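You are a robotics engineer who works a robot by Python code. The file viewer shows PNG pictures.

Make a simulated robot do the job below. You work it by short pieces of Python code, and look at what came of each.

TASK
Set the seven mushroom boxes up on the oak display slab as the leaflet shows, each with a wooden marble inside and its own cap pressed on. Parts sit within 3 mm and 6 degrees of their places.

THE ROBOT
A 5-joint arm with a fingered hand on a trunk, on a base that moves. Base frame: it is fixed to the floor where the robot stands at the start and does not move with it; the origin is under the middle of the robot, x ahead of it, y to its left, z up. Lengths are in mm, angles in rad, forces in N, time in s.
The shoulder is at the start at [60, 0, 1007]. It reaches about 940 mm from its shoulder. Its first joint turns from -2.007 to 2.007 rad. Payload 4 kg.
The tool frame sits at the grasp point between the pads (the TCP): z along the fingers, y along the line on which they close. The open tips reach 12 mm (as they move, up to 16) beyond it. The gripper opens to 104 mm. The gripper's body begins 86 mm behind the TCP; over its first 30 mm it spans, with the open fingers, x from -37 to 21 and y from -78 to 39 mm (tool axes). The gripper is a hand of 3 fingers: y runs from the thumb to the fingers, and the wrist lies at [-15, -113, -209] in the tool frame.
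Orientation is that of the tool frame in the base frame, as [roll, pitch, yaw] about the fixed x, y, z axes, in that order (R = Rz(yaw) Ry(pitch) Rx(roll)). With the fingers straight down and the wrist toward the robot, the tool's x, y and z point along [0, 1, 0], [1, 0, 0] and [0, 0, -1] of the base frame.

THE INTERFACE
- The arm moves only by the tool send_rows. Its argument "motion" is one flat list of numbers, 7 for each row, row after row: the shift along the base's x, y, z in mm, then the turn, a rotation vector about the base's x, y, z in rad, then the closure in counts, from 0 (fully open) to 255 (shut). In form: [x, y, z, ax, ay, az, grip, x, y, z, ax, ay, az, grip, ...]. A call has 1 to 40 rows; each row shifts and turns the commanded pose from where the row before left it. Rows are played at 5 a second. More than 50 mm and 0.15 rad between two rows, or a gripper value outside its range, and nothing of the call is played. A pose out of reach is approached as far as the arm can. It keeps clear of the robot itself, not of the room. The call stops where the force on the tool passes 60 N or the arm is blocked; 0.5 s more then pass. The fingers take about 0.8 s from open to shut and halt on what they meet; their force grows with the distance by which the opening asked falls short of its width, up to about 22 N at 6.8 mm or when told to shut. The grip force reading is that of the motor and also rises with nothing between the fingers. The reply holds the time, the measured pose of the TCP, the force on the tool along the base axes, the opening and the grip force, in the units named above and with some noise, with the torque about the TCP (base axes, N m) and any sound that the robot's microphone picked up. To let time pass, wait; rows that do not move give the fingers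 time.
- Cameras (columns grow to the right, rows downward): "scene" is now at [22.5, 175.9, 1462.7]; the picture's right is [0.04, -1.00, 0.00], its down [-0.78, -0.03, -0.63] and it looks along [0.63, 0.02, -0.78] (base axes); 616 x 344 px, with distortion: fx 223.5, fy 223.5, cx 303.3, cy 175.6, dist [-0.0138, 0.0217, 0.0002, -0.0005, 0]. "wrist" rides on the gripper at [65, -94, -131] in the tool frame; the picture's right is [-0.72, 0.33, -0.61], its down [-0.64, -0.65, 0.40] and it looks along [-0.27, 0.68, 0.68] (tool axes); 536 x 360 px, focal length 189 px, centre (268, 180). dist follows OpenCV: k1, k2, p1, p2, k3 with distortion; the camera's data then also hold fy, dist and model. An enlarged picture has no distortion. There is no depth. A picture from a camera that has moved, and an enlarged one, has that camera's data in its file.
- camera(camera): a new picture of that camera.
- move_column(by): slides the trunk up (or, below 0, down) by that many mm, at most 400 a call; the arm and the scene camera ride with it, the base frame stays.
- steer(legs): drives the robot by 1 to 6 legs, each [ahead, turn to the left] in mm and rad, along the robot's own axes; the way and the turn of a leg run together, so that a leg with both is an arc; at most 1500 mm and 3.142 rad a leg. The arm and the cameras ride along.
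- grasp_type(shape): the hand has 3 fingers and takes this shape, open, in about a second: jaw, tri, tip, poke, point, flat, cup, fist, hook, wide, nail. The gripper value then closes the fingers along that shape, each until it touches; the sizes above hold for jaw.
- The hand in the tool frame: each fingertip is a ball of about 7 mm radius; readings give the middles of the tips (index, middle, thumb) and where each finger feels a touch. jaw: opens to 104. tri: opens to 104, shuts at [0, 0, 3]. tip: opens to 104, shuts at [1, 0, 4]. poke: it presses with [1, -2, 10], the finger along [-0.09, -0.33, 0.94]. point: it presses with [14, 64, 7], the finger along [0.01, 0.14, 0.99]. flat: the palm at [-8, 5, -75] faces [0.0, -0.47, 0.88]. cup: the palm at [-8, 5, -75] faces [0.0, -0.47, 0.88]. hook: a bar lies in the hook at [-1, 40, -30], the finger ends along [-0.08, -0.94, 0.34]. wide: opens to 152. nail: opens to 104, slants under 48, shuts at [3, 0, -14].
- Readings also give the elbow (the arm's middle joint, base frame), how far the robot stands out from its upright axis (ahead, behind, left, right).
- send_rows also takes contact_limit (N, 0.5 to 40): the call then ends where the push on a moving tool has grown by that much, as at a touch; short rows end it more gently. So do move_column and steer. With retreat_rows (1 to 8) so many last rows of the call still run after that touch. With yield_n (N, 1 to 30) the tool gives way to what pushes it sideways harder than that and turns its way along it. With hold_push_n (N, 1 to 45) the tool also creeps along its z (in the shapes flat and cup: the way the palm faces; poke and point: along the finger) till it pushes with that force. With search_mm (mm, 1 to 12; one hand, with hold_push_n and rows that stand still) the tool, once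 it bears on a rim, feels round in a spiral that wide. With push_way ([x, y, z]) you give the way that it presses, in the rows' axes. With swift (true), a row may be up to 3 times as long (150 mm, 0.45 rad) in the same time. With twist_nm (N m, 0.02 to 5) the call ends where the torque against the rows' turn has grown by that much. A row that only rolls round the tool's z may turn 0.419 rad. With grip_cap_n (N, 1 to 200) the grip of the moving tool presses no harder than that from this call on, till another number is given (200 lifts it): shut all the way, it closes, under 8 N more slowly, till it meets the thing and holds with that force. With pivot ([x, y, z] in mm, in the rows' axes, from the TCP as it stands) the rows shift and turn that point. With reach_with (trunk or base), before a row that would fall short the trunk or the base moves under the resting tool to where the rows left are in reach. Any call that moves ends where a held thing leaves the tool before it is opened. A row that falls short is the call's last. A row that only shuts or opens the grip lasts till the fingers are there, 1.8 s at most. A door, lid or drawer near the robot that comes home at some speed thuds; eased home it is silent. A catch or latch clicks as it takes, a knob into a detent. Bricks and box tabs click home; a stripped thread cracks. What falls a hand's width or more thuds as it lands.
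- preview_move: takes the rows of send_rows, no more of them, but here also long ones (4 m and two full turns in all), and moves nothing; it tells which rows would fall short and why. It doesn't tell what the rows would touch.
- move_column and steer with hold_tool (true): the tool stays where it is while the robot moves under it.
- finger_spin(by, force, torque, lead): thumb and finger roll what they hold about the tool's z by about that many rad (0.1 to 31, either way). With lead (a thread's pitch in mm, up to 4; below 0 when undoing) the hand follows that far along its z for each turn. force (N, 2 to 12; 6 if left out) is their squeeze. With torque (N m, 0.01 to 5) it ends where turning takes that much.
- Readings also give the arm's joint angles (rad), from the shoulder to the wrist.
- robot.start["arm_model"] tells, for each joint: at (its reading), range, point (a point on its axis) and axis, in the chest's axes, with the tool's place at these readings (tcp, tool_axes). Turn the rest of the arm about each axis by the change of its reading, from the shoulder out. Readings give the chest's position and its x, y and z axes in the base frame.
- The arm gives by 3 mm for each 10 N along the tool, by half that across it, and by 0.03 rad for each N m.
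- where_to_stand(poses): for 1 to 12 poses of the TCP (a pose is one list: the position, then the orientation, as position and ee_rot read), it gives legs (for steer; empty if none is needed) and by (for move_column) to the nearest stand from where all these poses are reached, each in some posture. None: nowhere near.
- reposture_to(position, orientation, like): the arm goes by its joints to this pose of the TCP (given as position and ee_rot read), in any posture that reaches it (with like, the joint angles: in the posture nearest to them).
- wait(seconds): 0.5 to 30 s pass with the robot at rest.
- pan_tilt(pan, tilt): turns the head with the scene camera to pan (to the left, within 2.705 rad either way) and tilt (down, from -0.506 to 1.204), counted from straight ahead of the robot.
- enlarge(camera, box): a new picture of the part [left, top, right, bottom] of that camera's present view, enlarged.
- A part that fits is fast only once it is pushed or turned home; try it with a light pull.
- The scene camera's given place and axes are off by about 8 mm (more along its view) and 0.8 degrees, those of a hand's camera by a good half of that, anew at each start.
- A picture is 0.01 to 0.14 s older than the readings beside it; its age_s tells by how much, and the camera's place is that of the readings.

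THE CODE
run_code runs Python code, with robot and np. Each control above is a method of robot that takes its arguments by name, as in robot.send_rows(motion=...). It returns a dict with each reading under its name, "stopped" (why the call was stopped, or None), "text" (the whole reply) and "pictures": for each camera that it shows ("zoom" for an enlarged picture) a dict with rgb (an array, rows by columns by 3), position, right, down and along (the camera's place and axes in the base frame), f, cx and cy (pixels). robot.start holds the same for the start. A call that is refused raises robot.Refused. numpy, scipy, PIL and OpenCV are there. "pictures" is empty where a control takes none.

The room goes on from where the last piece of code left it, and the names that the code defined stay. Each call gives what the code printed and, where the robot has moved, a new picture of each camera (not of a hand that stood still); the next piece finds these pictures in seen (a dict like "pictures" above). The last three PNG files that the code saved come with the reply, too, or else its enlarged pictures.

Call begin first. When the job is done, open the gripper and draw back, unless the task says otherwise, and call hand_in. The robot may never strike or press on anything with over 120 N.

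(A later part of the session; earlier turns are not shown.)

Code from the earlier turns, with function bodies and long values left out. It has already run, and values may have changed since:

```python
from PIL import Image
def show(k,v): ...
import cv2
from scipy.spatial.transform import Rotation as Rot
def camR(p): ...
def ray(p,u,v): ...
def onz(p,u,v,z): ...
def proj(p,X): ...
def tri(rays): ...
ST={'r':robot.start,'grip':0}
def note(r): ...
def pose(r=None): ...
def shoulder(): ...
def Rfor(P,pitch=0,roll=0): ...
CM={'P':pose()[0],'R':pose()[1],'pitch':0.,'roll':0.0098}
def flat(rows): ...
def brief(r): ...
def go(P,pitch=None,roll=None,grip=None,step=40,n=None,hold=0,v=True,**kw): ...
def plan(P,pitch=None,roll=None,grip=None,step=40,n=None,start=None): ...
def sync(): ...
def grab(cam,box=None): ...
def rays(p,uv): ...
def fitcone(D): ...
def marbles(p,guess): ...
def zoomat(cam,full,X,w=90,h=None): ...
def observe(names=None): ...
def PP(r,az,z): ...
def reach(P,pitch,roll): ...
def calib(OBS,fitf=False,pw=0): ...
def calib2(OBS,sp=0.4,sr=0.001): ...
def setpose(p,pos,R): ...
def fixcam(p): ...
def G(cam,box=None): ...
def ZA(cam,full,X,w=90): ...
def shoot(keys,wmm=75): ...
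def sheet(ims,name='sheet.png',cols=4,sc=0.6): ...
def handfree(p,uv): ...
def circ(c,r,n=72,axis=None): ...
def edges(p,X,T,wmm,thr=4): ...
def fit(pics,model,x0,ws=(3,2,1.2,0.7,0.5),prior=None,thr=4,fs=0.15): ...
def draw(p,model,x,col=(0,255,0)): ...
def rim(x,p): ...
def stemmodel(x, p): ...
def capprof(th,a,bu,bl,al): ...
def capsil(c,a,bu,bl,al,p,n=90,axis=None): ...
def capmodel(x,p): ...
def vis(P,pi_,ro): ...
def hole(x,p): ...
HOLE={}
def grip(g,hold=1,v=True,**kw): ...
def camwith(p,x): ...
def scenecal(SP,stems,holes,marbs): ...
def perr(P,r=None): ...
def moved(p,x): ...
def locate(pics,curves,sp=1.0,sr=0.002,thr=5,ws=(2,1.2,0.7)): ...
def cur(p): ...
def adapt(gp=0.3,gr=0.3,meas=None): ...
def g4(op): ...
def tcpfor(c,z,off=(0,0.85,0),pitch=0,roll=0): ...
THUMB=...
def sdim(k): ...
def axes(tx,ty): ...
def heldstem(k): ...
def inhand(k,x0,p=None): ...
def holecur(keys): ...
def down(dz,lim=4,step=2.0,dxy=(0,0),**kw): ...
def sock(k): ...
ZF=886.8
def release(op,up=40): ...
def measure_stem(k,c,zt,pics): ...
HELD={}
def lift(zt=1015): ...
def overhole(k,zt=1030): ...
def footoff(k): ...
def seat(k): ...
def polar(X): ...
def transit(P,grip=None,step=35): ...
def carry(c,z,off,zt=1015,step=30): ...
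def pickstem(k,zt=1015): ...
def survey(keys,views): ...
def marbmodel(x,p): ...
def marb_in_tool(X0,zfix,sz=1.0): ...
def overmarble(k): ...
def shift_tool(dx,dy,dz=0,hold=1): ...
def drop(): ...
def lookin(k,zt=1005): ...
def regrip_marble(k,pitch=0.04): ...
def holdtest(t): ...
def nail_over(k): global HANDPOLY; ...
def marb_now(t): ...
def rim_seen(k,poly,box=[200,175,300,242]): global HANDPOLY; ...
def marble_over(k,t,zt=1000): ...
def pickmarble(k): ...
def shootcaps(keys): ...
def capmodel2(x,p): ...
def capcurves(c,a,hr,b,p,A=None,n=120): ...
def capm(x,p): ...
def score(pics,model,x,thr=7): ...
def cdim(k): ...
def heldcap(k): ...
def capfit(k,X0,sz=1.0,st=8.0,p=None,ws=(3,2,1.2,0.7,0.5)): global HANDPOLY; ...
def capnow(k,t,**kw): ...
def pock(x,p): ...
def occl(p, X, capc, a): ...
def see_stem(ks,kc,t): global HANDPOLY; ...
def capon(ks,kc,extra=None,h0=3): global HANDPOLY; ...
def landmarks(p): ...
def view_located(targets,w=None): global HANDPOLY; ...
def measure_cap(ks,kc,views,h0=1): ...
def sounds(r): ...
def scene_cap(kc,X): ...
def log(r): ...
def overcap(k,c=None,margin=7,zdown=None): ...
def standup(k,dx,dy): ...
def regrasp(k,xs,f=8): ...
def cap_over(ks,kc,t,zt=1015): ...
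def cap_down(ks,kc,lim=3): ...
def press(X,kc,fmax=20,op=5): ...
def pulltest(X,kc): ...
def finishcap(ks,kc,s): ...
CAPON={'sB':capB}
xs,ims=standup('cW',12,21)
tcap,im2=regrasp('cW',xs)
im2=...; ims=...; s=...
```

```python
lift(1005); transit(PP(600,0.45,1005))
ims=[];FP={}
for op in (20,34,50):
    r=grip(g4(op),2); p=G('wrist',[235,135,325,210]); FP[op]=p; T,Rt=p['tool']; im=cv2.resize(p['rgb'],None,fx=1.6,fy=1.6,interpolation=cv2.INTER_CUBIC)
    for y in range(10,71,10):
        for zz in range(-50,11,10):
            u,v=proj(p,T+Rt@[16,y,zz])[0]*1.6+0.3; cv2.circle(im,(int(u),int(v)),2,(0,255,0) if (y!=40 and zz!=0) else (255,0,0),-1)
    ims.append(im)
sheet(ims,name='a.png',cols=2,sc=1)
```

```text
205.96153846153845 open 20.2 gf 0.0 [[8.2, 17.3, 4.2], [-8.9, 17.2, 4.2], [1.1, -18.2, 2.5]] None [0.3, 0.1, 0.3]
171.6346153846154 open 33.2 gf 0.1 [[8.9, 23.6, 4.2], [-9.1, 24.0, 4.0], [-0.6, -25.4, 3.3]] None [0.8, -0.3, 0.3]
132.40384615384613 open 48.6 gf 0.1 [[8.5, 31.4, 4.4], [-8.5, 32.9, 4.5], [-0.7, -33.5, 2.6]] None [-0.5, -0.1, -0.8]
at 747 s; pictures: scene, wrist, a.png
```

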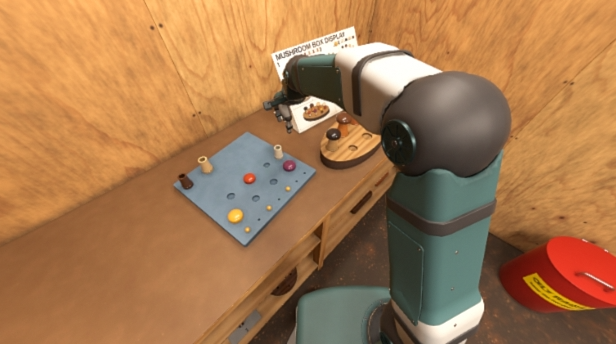

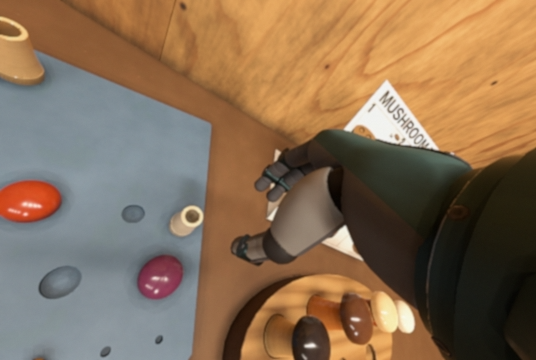

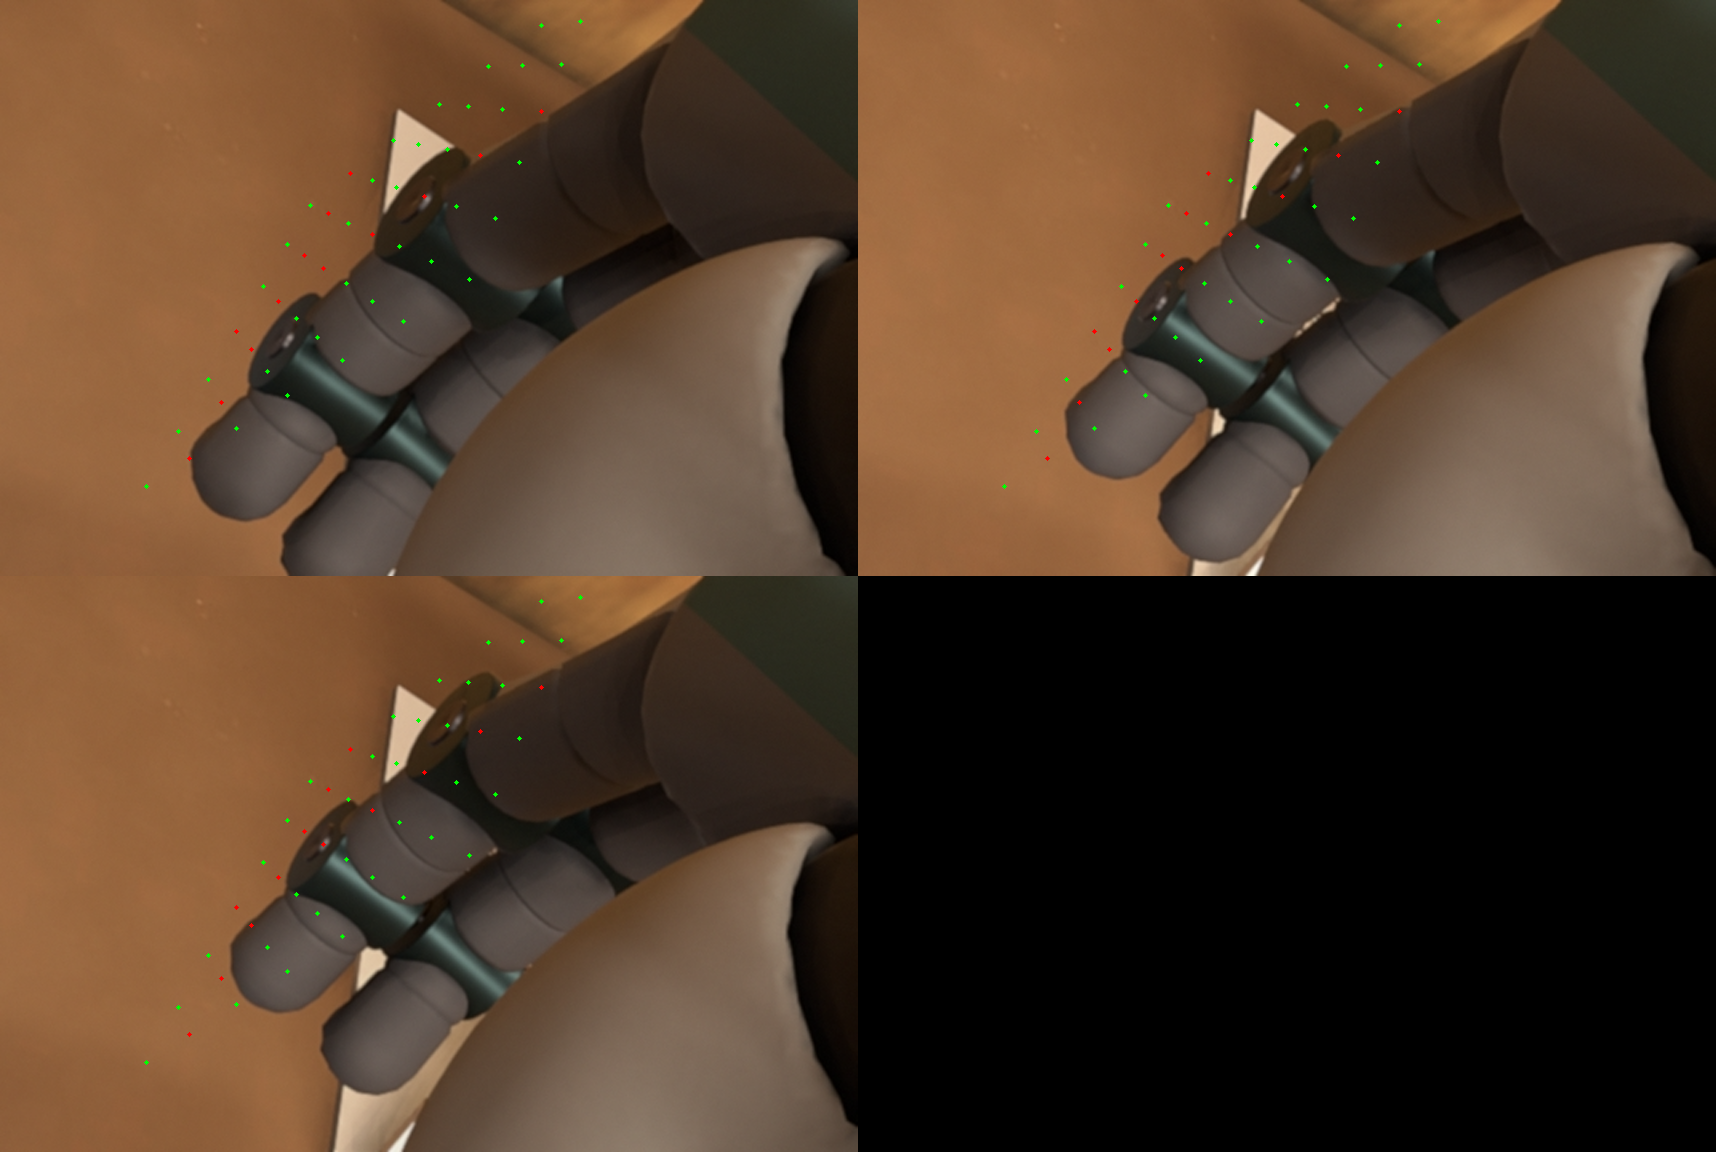

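```python
from scipy.optimize import brentq
def level(R):
    y=R[:,1].copy(); y[2]=0; y/=np.linalg.norm(y); z=np.array([0,0,-1.]); return np.c_[np.cross(y,z),y,z]
_fix=fixcam
def fixcam(p):
    p=_fix(p)
    if 'tool' in p: p['toolR']=p['tool'][1]; p['tool']=(p['tool'][0],level(p['tool'][1]))
    return p
def adapt(gp=0.3,gr=0.3):
    p=G('wrist'); Pm,Rm=p['tool'][0],p['toolR']
    e=Pm-CM['P']; a=Rot.from_matrix(Rm@CM['R'].T).as_rotvec()
    CM['P']=CM['P']+gp*e; CM['R']=Rot.from_rotvec(gr*a).as_matrix()@CM['R']; return e,a*1000
def tcpfor(c,z,off=(0,0,0),pitch=None,roll=None):
    pitch=CM['pitch'] if pitch is None else pitch; roll=CM['roll'] if roll is None else roll
    P=np.r_[c[:2],z]
    for i in range(3): P=np.r_[c[:2],z]-level(Rfor(P,pitch,roll))@np.array(off,float)*[1,1,0]
    return P
def shift_tool(dx,dy,dz=0,hold=1):
    R=level(CM['R']); return go(CM['P']+R[:,0]*dx+R[:,1]*dy+[0,0,dz],n=1,hold=hold,v=False)
def pitchfor(ro): return brentq(lambda p:Rfor([600,0,900],p,ro)[2,1],-0.3,0.3)
def clearance(P,pi_,ro,op,caps):
    R=Rfor(P,pi_,ro); ty=7.3+op/2; chain=[(ty,4,7.5),(ty+8.7,-10.5,8.5),(np.interp(op,[20,34,50,60],[39,44,48,51]),-31,9.5),(33,-70,11)]
    pts=[]
    for (y0,z0,r0),(y1,z1,r1) in zip(chain,chain[1:]):
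        for s_ in np.linspace(0,1,8):
            for th in np.linspace(0,2*np.pi,12,endpoint=False):
                r_=r0+(r1-r0)*s_
                for xx in (17,8,-8,-17): pts.append([xx,y0+(y1-y0)*s_+r_*np.cos(th),z0+(z1-z0)*s_+r_*np.sin(th)])
    pts=np.array(pts)@R.T+P; best=99
    for ks,kc in caps:
        a,hr,b=cdim(kc); X=CAPON[ks]
        for up in range(0,60,3):
            Q=pts+[0,0,up]-X; rad=np.linalg.norm(Q[:,:2],axis=1); h=Q[:,2]; m=(h>-1.5)&(h<hr+b)
            if m.any(): best=min(best,np.min(rad[m]-a*np.sqrt(1-(np.clip(h[m]-hr,0,b)/b)**2)))
    return round(best,1)
BACK=[('sB','cK'),('sO','cB'),('sC','cT'),('sR','cW')]
for k,kc in (('W','cR'),('T','cP'),('D','cY')):
    H=HOLE['h'+k]; zt=ZF+sdim('s'+k)['h']
    for ro in (0,0.15,0.22,0.3):
        pi_=pitchfor(ro); print(k,ro,round(pi_,3),'stem',clearance(np.r_[H[:2],zt-12],pi_,ro,36,BACK),'cap',clearance(np.r_[H[:2],zt+5],pi_,ro,2*cdim(kc)[0]+9,BACK))
```

```text
W 0 0.0 stem 1.9 cap 0.2
W 0.15 -0.005 stem 6.6 cap 5.2
W 0.22 -0.012 stem 9.9 cap 8.6
W 0.3 -0.022 stem 14.0 cap 12.7
T 0 0.0 stem 12.3 cap 12.7
T 0.15 -0.005 stem 18.7 cap 17.7
T 0.22 -0.012 stem 22.1 cap 20.4
T 0.3 -0.022 stem 26.3 cap 23.6
D 0 0.0 stem -4.0 cap -2.6
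D 0.15 -0.005 stem 2.1 cap 1.9
D 0.22 -0.012 stem 5.9 cap 4.5
D 0.3 -0.022 stem 10.0 cap 7.6
at 747 s; pictures: none, as the robot has not moved
```

```python
HANDPOLY=THUMB
ZM=867.9
def setroll(ro): go(CM['P'],pitch=pitchfor(ro) if ro else 0,roll=ro,v=False)
lift(1005); setroll(0.2)
ims=pickstem('sW',1005); ims+=overhole('sW',1035); sheet(ims,name='b.png',cols=2,sc=1.2)
```

```text
t=752.4 P=[587.5, 292.3, 901.4] rot=[-3.141, -0.121, 1.879] F=[0.5, 0.1, -0.5] open=45.1 gf=0.0 stop=None  err [ 0.43  0.83 -1.5 ] [-0.55  0.44 -2.14]
before (0.06, 94) [ -0.84  -1.62 -11.21] [-0.56 -1.06 34.78]
255 open 18.0 gf 9.0 [[10.0, 13.7, 3.5], [-8.6, 15.9, 3.8], [-0.5, -19.3, 3.1]] None [-0.1, -0.2, 0.1]
t=755.6 P=[589.0, 291.7, 921.2] rot=[3.14, -0.121, 1.879] F=[-0.4, 0.8, -0.9] open=17.6 gf=11.6 stop=None  err [ 1.93  0.23 -1.7 ] [ 0.11 -1.62 -2.41]
held [ 1.49 -0.53] (0.04, 83) [ -0.97  -0.8  -12.15] [ 0.03 -0.03 33.83] -12.177098634874824
t=762.5 P=[607.3, 25.7, 934.9] rot=[3.14, -0.124, 1.419] F=[-0.4, -0.1, 0.4] open=17.3 gf=12.3 stop=None  err [-0.24 -0.04  0.31] [ 2.34 -1.96 -0.84]
tilt [ 2.24 -0.46] (0.05, 92) foot-hole [0.32 0.66 3.61] seen hole [0. 0.] (0.0, 2) foot-seen [0.32 0.66]
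at 763 s; pictures: scene, wrist, b.png
```

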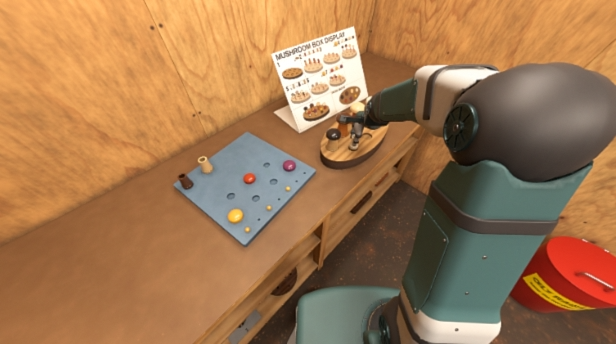

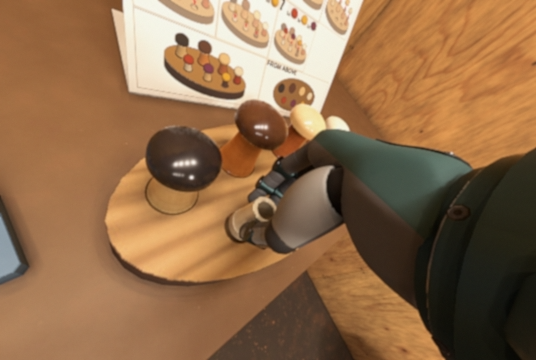

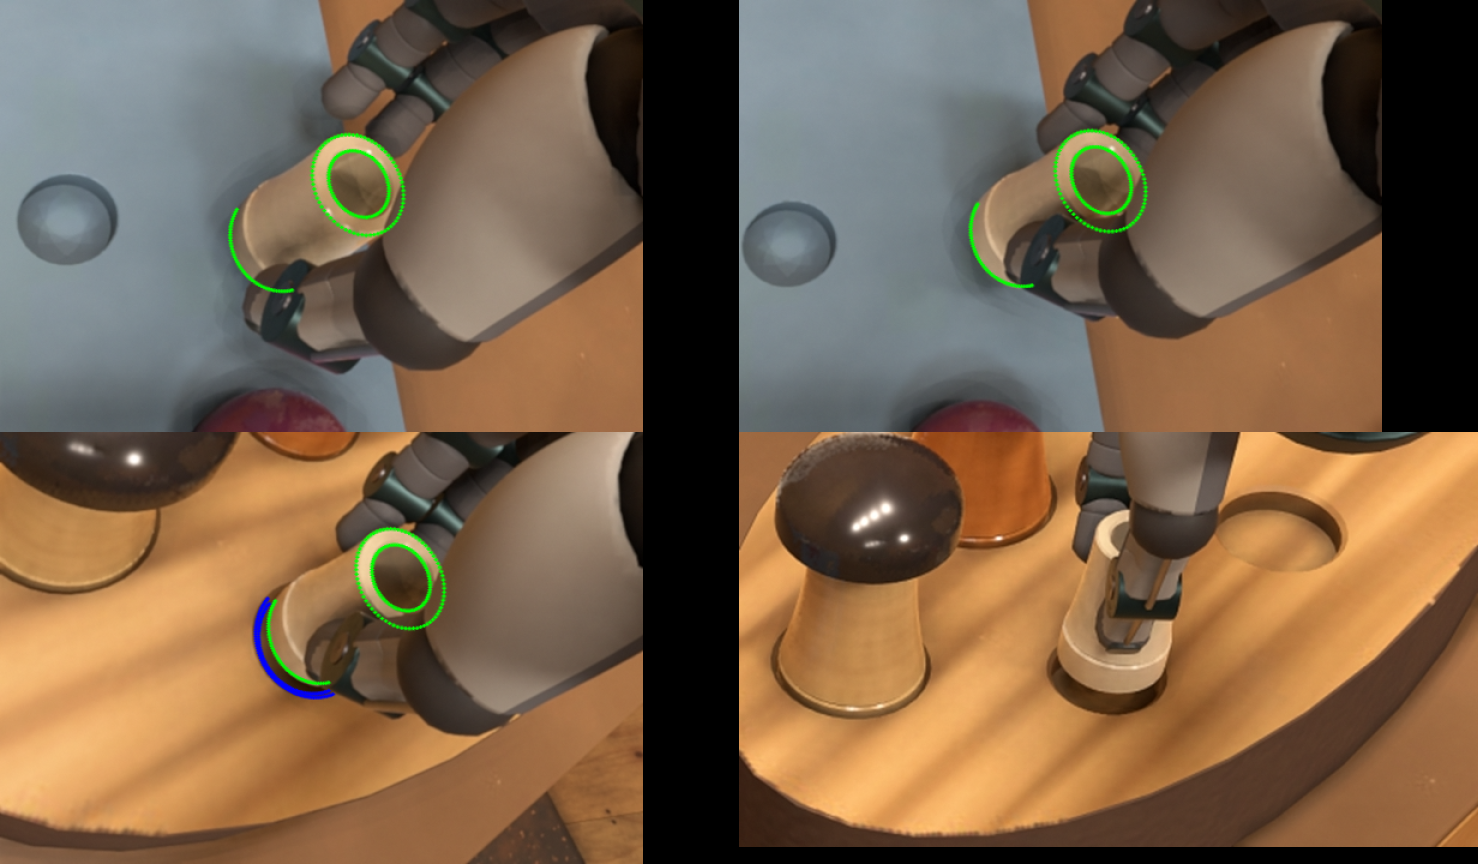

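```python
h,ims=seat('sW'); sheet(ims,name='a.png',cols=2,sc=1.3)
```

```text
foot off [0.38 0.57] height 3.3 seen hole [0. 0.] (0.05, 97) (0.0, 2)
above floor -1.8 F [0.8 0.8 1.4]
at 766 s; pictures: scene, wrist, a.png
```

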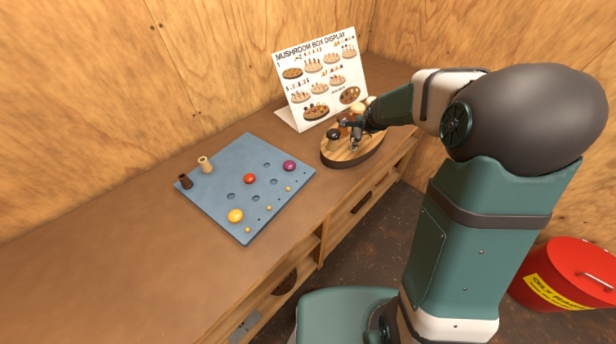

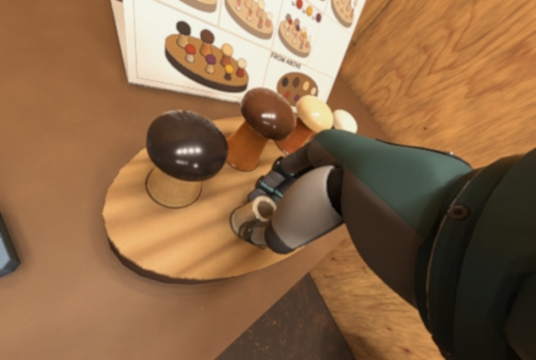

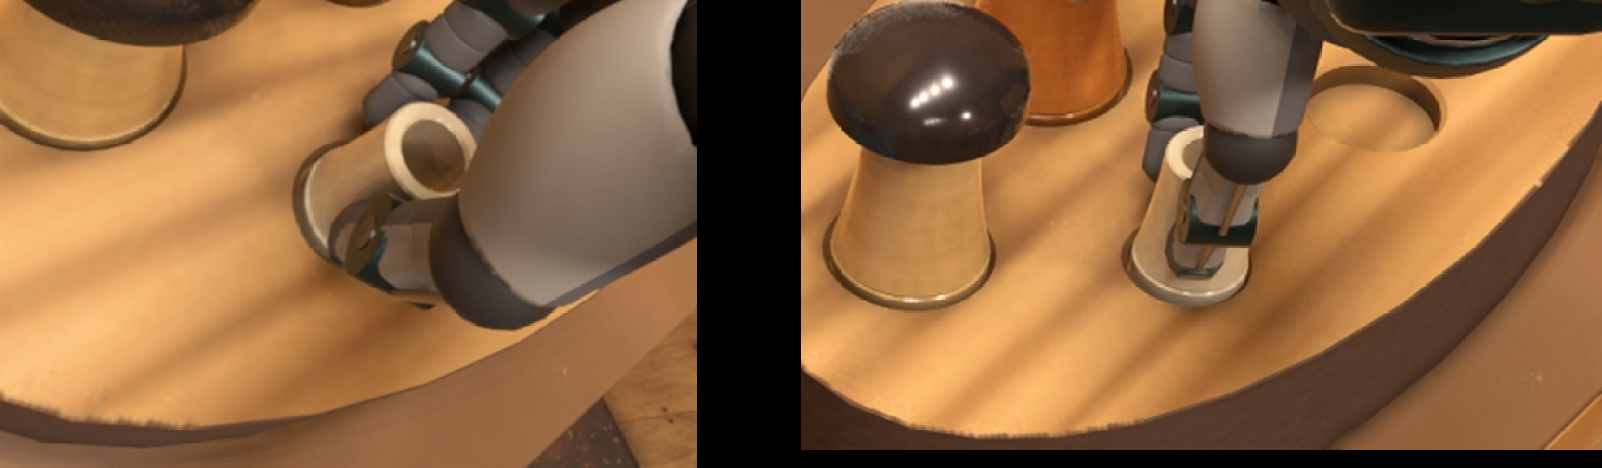

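```python
release(36,85); adapt(); lift(1010); setroll(0)
ims=pickstem('sT',1010); ims+=overhole('sT',1040); sheet(ims,name='b.png',cols=2,sc=1.2)
```

```text
166.73076923076923 open 34.5 gf 0.0 [[8.5, 24.5, 3.1], [-9.1, 25.5, 4.2], [-0.4, -26.1, 3.0]] None [0.6, -0.7, 0.5]
t=770.1 P=[606.9, 25.8, 1005.1] rot=[3.14, -0.124, 1.419] F=[0.4, -0.1, 0.7] open=34.5 gf=0.1 stop=None  err [-0.64  0.06  0.4 ] [ 2.34 -1.96 -0.84]
t=779.5 P=[518.1, 531.5, 910.4] rot=[3.139, 0.001, 2.408] F=[-0.3, -0.7, 0.6] open=45.4 gf=0.1 stop=None  err [-1.16 -0.39 -0.5 ] [ 1.26 -2.48 -0.43]
before (0.05, 105) [ -0.05   1.21 -10.92] [-0.09  1.58 43.08]
t=780.2 P=[519.0, 532.9, 911.4] rot=[3.139, 0.001, 2.408] F=[-0.2, -0.4, 0.3] open=45.4 gf=0.1 stop=None  err [-1.37 -0.16  0.5 ] [ 1.26 -2.48 -0.37]
255 open 21.6 gf 11.4 [[9.0, 16.7, 3.8], [-8.8, 16.7, 4.4], [-0.1, -19.8, 3.5]] None [0.7, -0.9, 0.1]
t=783.1 P=[520.2, 533.7, 930.1] rot=[3.139, 0.001, 2.408] F=[-0.1, 0.3, 0.1] open=21.5 gf=12.1 stop=None  err [-0.17  0.64 -0.8 ] [ 1.26 -2.48 -0.37]
held [-0.9 -1.1] (0.04, 109) [ -0.18   0.53 -11.06] [-1.52  0.6  42.93] -11.027371095191825
t=792.5 P=[671.1, -35.7, 943.3] rot=[3.141, 0.001, 1.49] F=[-0.1, 0.5, 0.3] open=20.8 gf=8.9 stop=None  err [-0.63 -2.12  0.62] [-1.04 -0.51 -2.24]
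tilt [0.3 0.7] (0.06, 102) foot-hole [-1.64 -1.3   3.8 ] seen hole [-0.15  0.62] (0.03, 58) foot-seen [-1.48 -1.92]
at 792 s; pictures: scene, wrist, b.png
```

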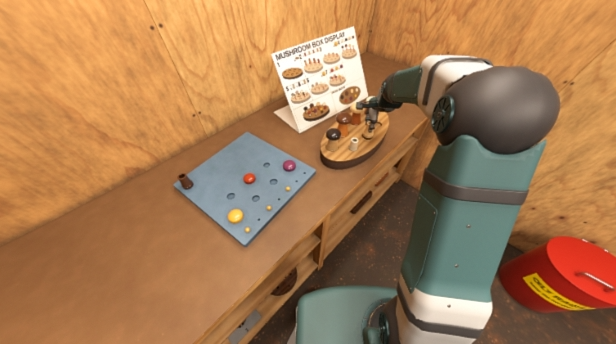

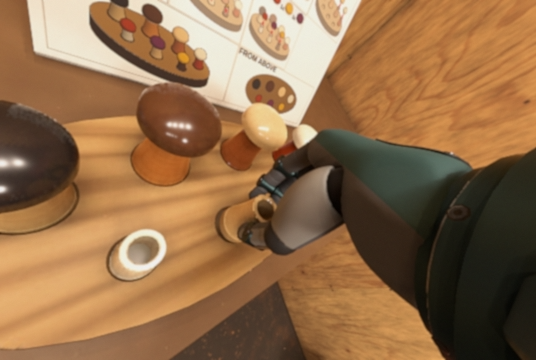

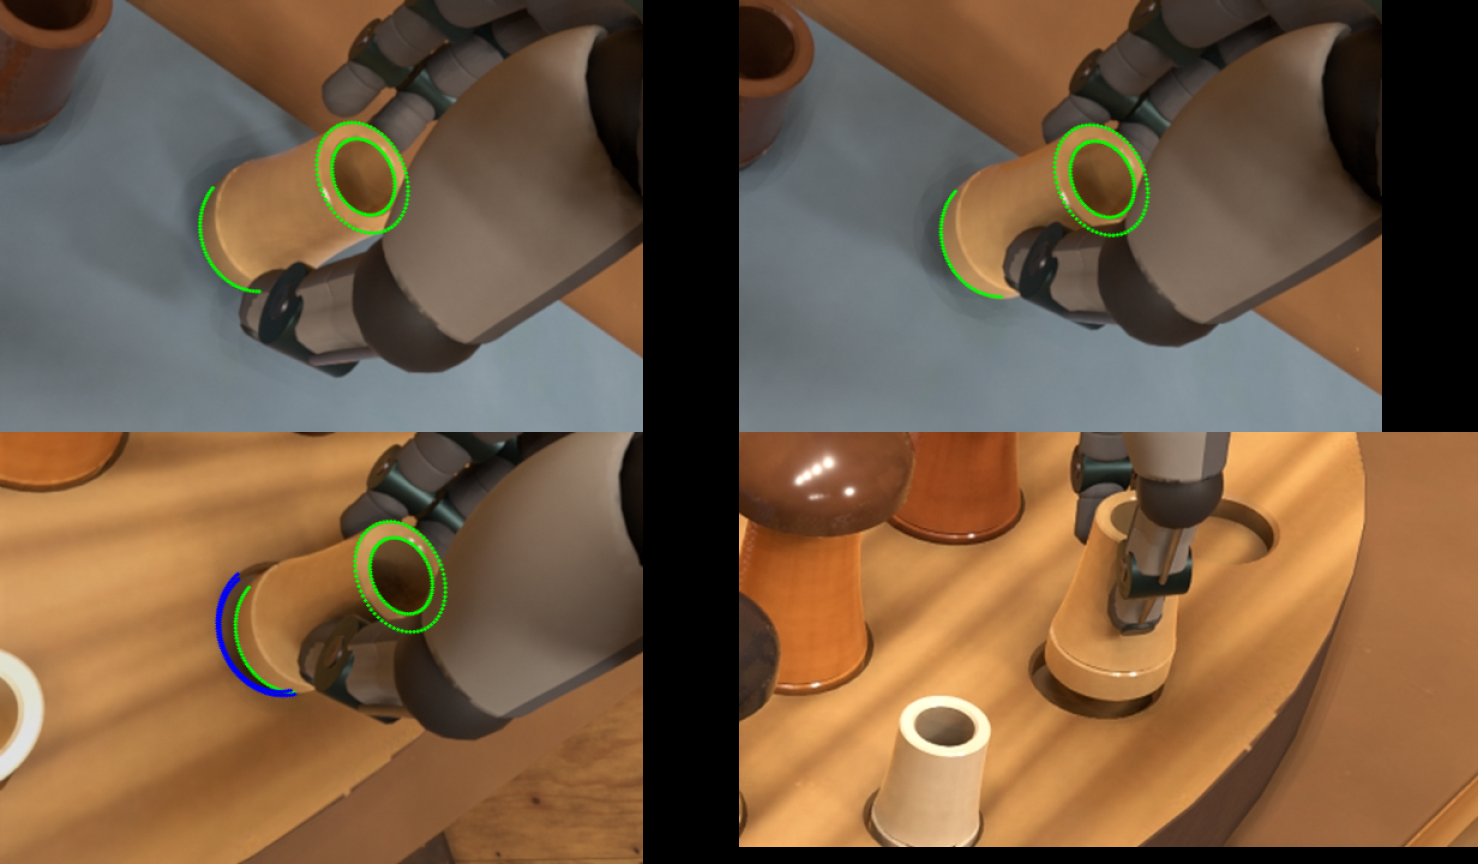

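```python
h,ims=seat('sT'); sheet(ims,name='a.png',cols=2,sc=1.3)
```

```text
foot off [-1.5  -1.66] height 3.8 seen hole [-0.16  0.62] (0.06, 108) (0.03, 61)
foot off [-0.98  0.77] height 4.7 seen hole [-0.03  0.11] (0.06, 94) (0.03, 58)
foot off [0.48 0.02] height 3.5 seen hole [-0.28  1.21] (0.06, 94) (0.04, 56)
above floor -1.2 F [-2.1  0.2  1. ]
at 798 s; pictures: scene, wrist, a.png
```

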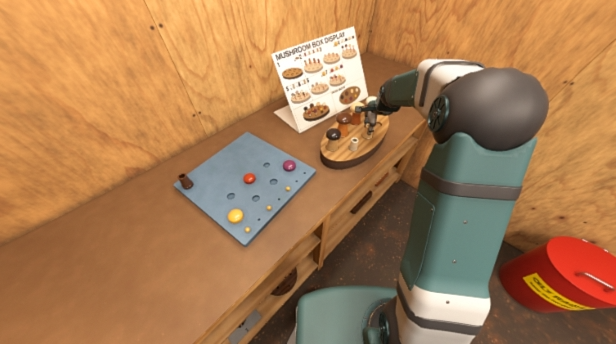

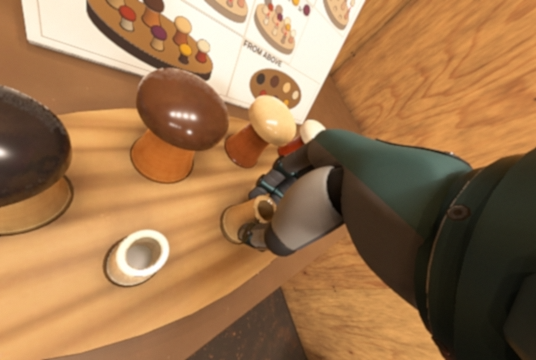

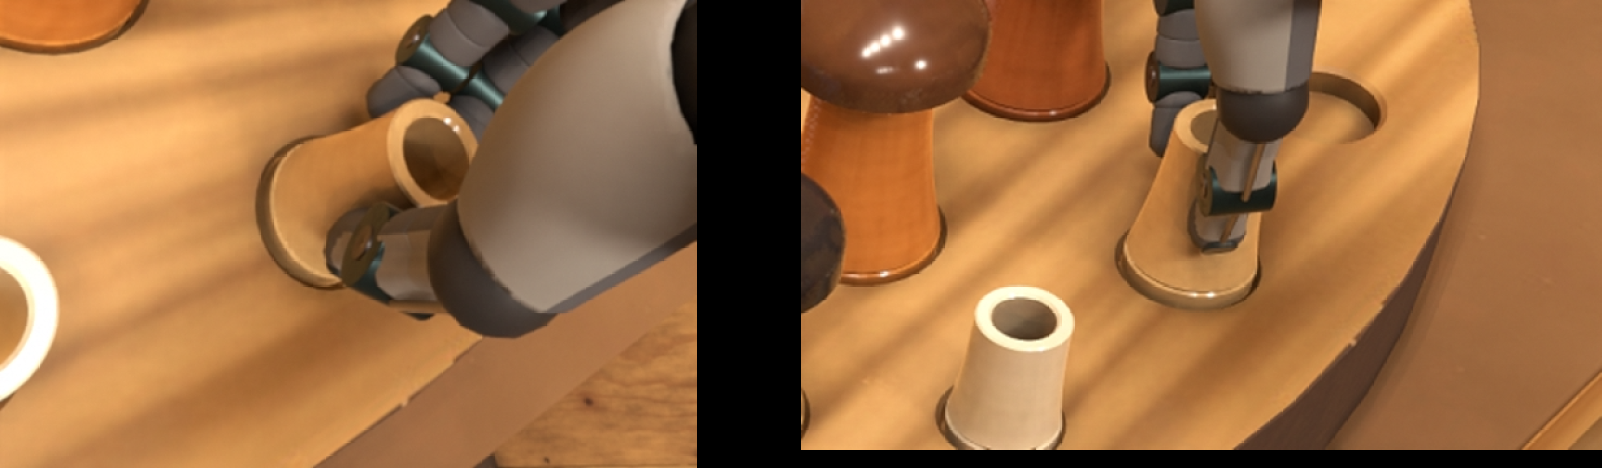

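```python
release(38,80); adapt(); lift(1010); setroll(0.28)
ims=pickstem('sD',1010); ims+=overhole('sD',1036); sheet(ims,name='b.png',cols=2,sc=1.2)
```

```text
161.82692307692307 open 37.4 gf 0.1 [[9.5, 25.5, 4.1], [-9.6, 25.8, 4.1], [0.1, -27.1, 2.7]] None [0.0, 0.2, -0.4]
t=800.9 P=[672.1, -33.5, 1007.3] rot=[3.139, -0.001, 1.491] F=[-0.6, 0.5, 0.5] open=37.4 gf=0.1 stop=None  err [-1.62 -0.64 -1.  ] [ 0.79 -2.66 -2.65]
t=811.4 P=[452.9, 576.7, 906.3] rot=[3.139, -0.173, 2.287] F=[-0.2, 0.0, 0.4] open=45.0 gf=0.1 stop=None  err [ 0.65 -1.22 -0.6 ] [ 2.92 -0.84 -1.93]
before (0.04, 96) [  0.77  -0.85 -10.82] [ 1.07 -0.33 39.18]
255 open 18.6 gf 12.4 [[9.5, 15.7, 4.4], [-8.5, 15.0, 3.7], [0.5, -19.6, 2.8]] None [0.2, 0.8, -0.3]
t=814.3 P=[453.6, 577.9, 925.1] rot=[3.139, -0.173, 2.287] F=[-0.6, 0.7, 0.2] open=19.1 gf=11.7 stop=None  err [ 1.35 -0.02 -1.8 ] [ 2.92 -0.84 -1.93]
held [2.14 2.23] (0.04, 102) [ -0.24  -0.62 -10.94] [ 2.45 -0.87 38.98] -11.228067286405008
t=824.3 P=[744.0, -89.7, 937.5] rot=[-3.138, -0.17, 1.185] F=[0.9, 0.7, 0.0] open=18.4 gf=12.0 stop=None  err [-0.25 -1.35 -1.28] [0.08 3.79 0.16]
tilt [ 4.66 -0.9 ] (0.06, 96) foot-hole [-1.   -1.31  2.89] seen hole [-0.22  0.12] (0.02, 48) foot-seen [-0.78 -1.44]
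at 824 s; pictures: scene, wrist, b.png
```

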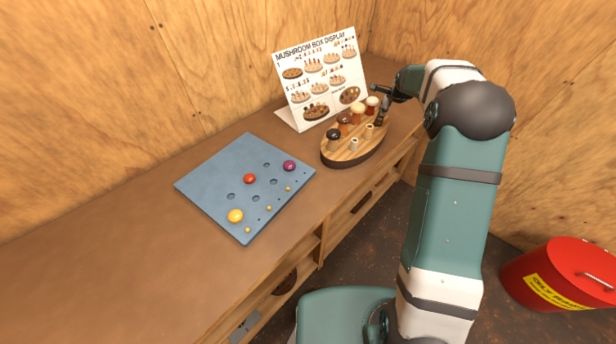

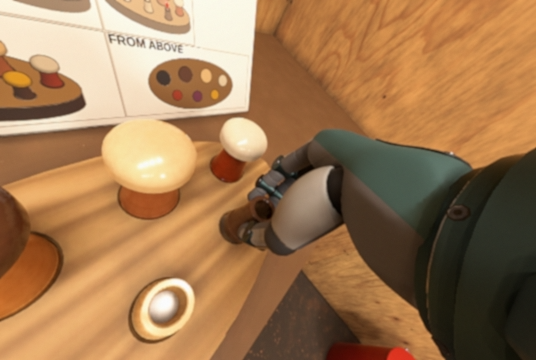

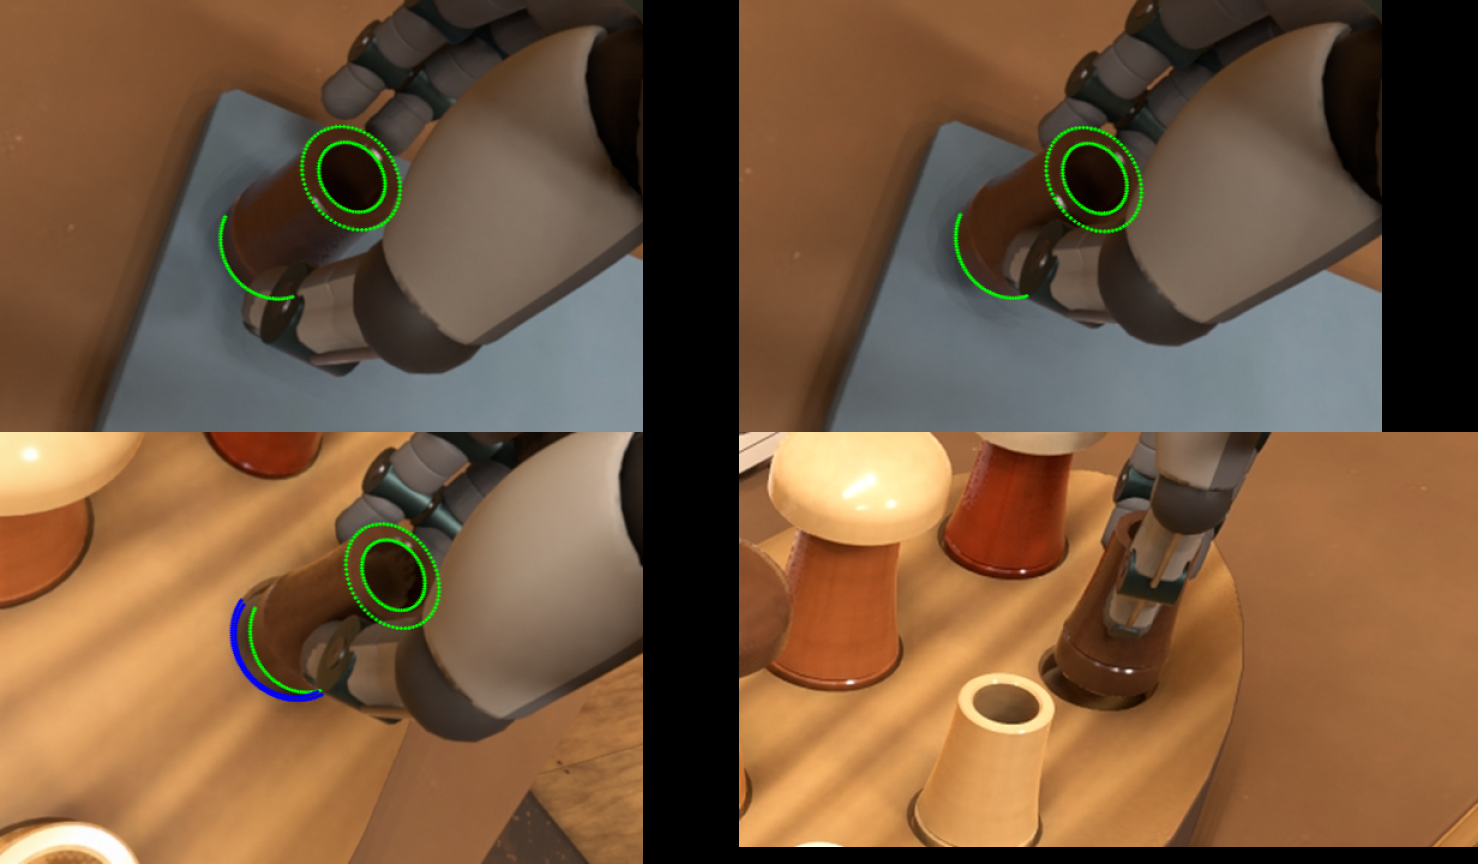

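```python
h,ims=seat('sD'); sheet(ims,name='a.png',cols=2,sc=1.3)
```

```text
foot off [-0.83 -1.39] height 2.8 seen hole [-0.22  0.12] (0.07, 96) (0.02, 48)
foot off [ 0.27 -0.24] height 3.9 seen hole [0.12 0.09] (0.06, 87) (0.13, 41)
above floor 3.2 F [-1.2 -1.9  1. ]
above floor -1.2 F [0.2 0.4 4.1]
at 831 s; pictures: scene, wrist, a.png
```

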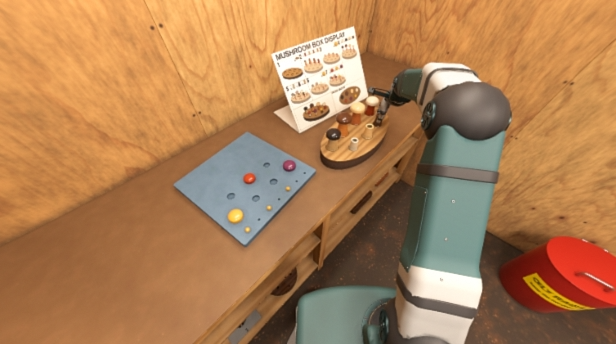

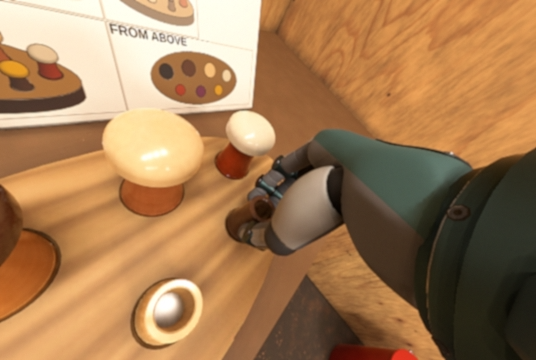

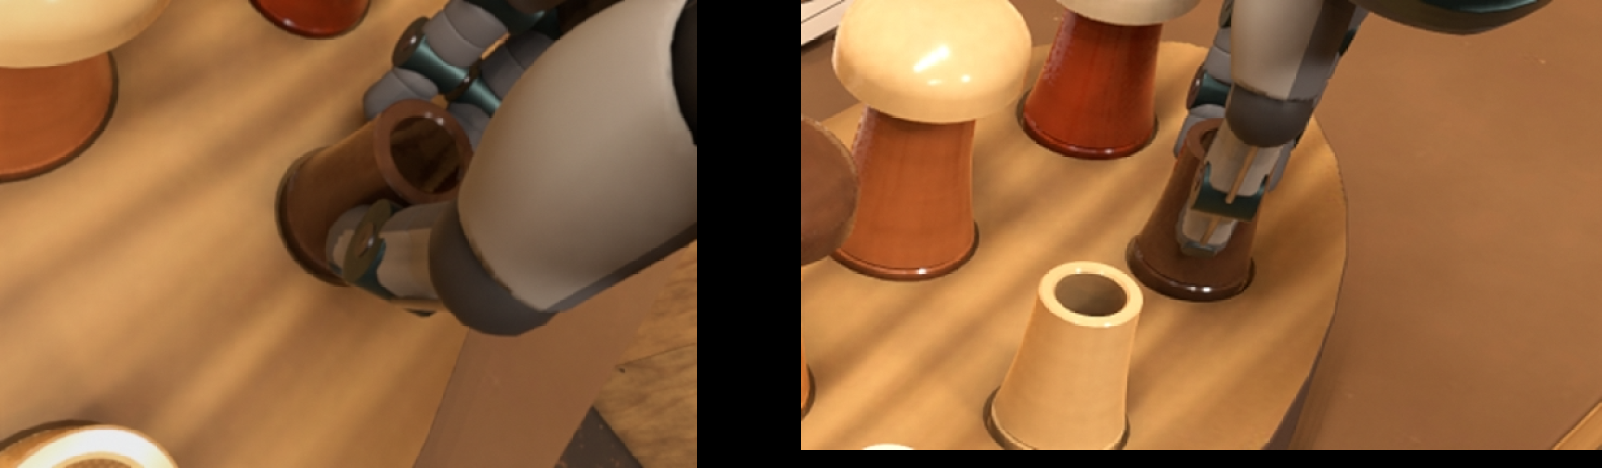

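```python
release(37,85); adapt(); lift(1012); setroll(0)
HANDPOLY=THUMB
survey(['sW','sT','sD'],[PP(730,-0.22,1012),PP(650,-0.16,1012),PP(560,-0.08,1012),PP(600,-0.28,1012)])
im=np.array(Image.open('sheet.png')); Image.fromarray(cv2.resize(im,None,fx=0.85,fy=0.85,interpolation=cv2.INTER_AREA)).save('b.png')
```

```text
164.27884615384613 open 36.4 gf 0.0 [[8.1, 24.8, 4.2], [-8.8, 26.0, 4.0], [-0.3, -27.1, 3.3]] None [-0.9, 0.4, -0.1]
t=835.3 P=[744.2, -89.3, 1005.4] rot=[-3.137, -0.17, 1.185] F=[-0.1, -0.2, -0.7] open=36.2 gf=0.1 stop=None  err [-0.28 -1.38 -0.41] [ 0.45  4.7  -0.34]
sW [607.38  24.98 931.82] (0.04, 224) off socket [-0.3  -0.53 -0.98]
sT [672.75 -34.64 939.98] (0.08, 402) off socket [ 0.31 -0.38 -0.82]
sD [744.81 -85.08 935.68] (0.1, 384) off socket [ 0.17 -0.39 -1.12]
at 844 s; pictures: scene, wrist, b.png
```

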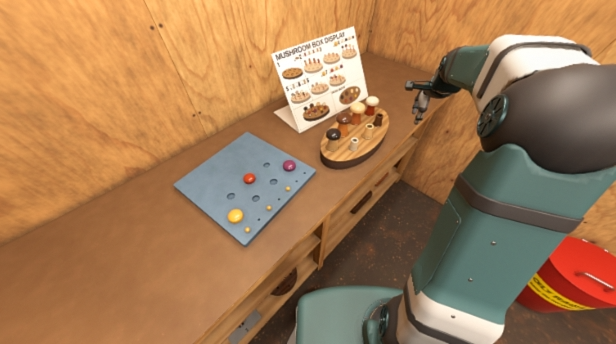

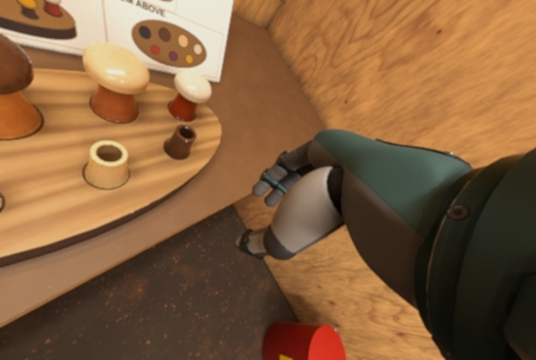

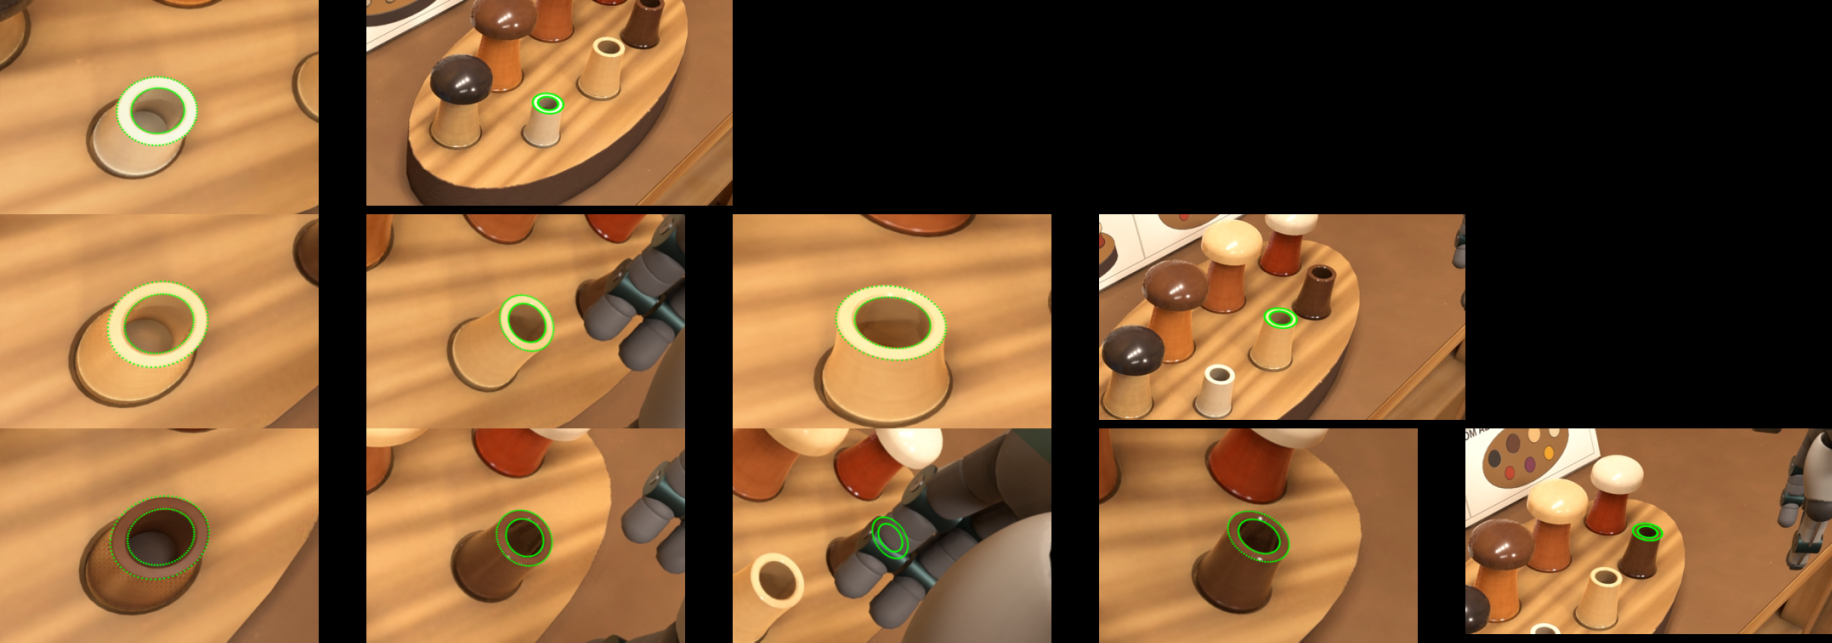

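```python
transit(PP(520,0.2,1012)); note(robot.grasp_type(shape='nail')); ST['grip']=0; grip(g4(24),3,grip_cap_n=5)
def marble_front(k,t,ro):
    lift(1005); setroll(ro); R=CM['R']; tl=level(R).T@R@t; print('t level',tl)
    return marble_over(k,tl,1005)
tm,ims=pickmarble('m4'); ims+=marble_front('sW',tm,0.2); sheet(ims,name='a.png',cols=3,sc=0.98)
```

```text
196.15384615384613 open 23.9 gf 0.0 [[2.4, 19.5, -14.0], [-8.9, -3.8, -46.9], [2.2, -19.2, -15.0]] None [-0.6, 0.0, -0.1]
above [ 2.29 -0.67 -5.23] (0.03, 21) [[2.4, 19.5, -14.0], [-8.9, -3.8, -46.9], [2.1, -19.4, -15.1]]
touch [442.8, 246.3, 860.4] True [[6.2, 15.0, -6.5], None, None]
down [  2.69  -2.19 -13.73] (0.03, 22)
down [  1.95  -0.73 -13.18] (0.03, 23)
255 open 8.6 gf 4.8 [[3.7, 9.5, -14.4], [-9.1, -3.9, -55.8], [3.0, -13.8, -15.2]] None [-0.4, -1.0, 2.9]
closed [  0.86  -0.78 -12.57] (0.04, 23) [[3.9, 7.6, -10.9], None, [2.7, -8.1, -14.5]]
[ 0.24 -0.27 -0.  ] (0.04, 21) 8.5 4.7 None
[ 0.65 -0.44 -0.  ] (0.03, 21) 8.1 4.6 None
[ 0.64 -0.39 -0.  ] (0.06, 24) 8.1 4.9 None
[ 0.62 -0.41 -0.  ] (0.04, 23) 8.1 5.6 None
t level [ -0.05  -1.19 -12.66]
marble-rim [ 0.08 -0.37] seen [0.05 0.21] (0.05, 59) h 20.6
t=877.6 P=[608.4, 27.2, 927.3] rot=[3.136, -0.122, 1.421] F=[-0.1, -0.2, 0.3] open=8.0 gf=4.9 stop=None  err [-0.21  2.4  -1.37] [-0.23 -5.58  2.41]
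final marble-rim [0.45 1.24] seen [-0.45  1.01] (0.01, 13) h 1.5
at 878 s; pictures: scene, wrist, a.png
```

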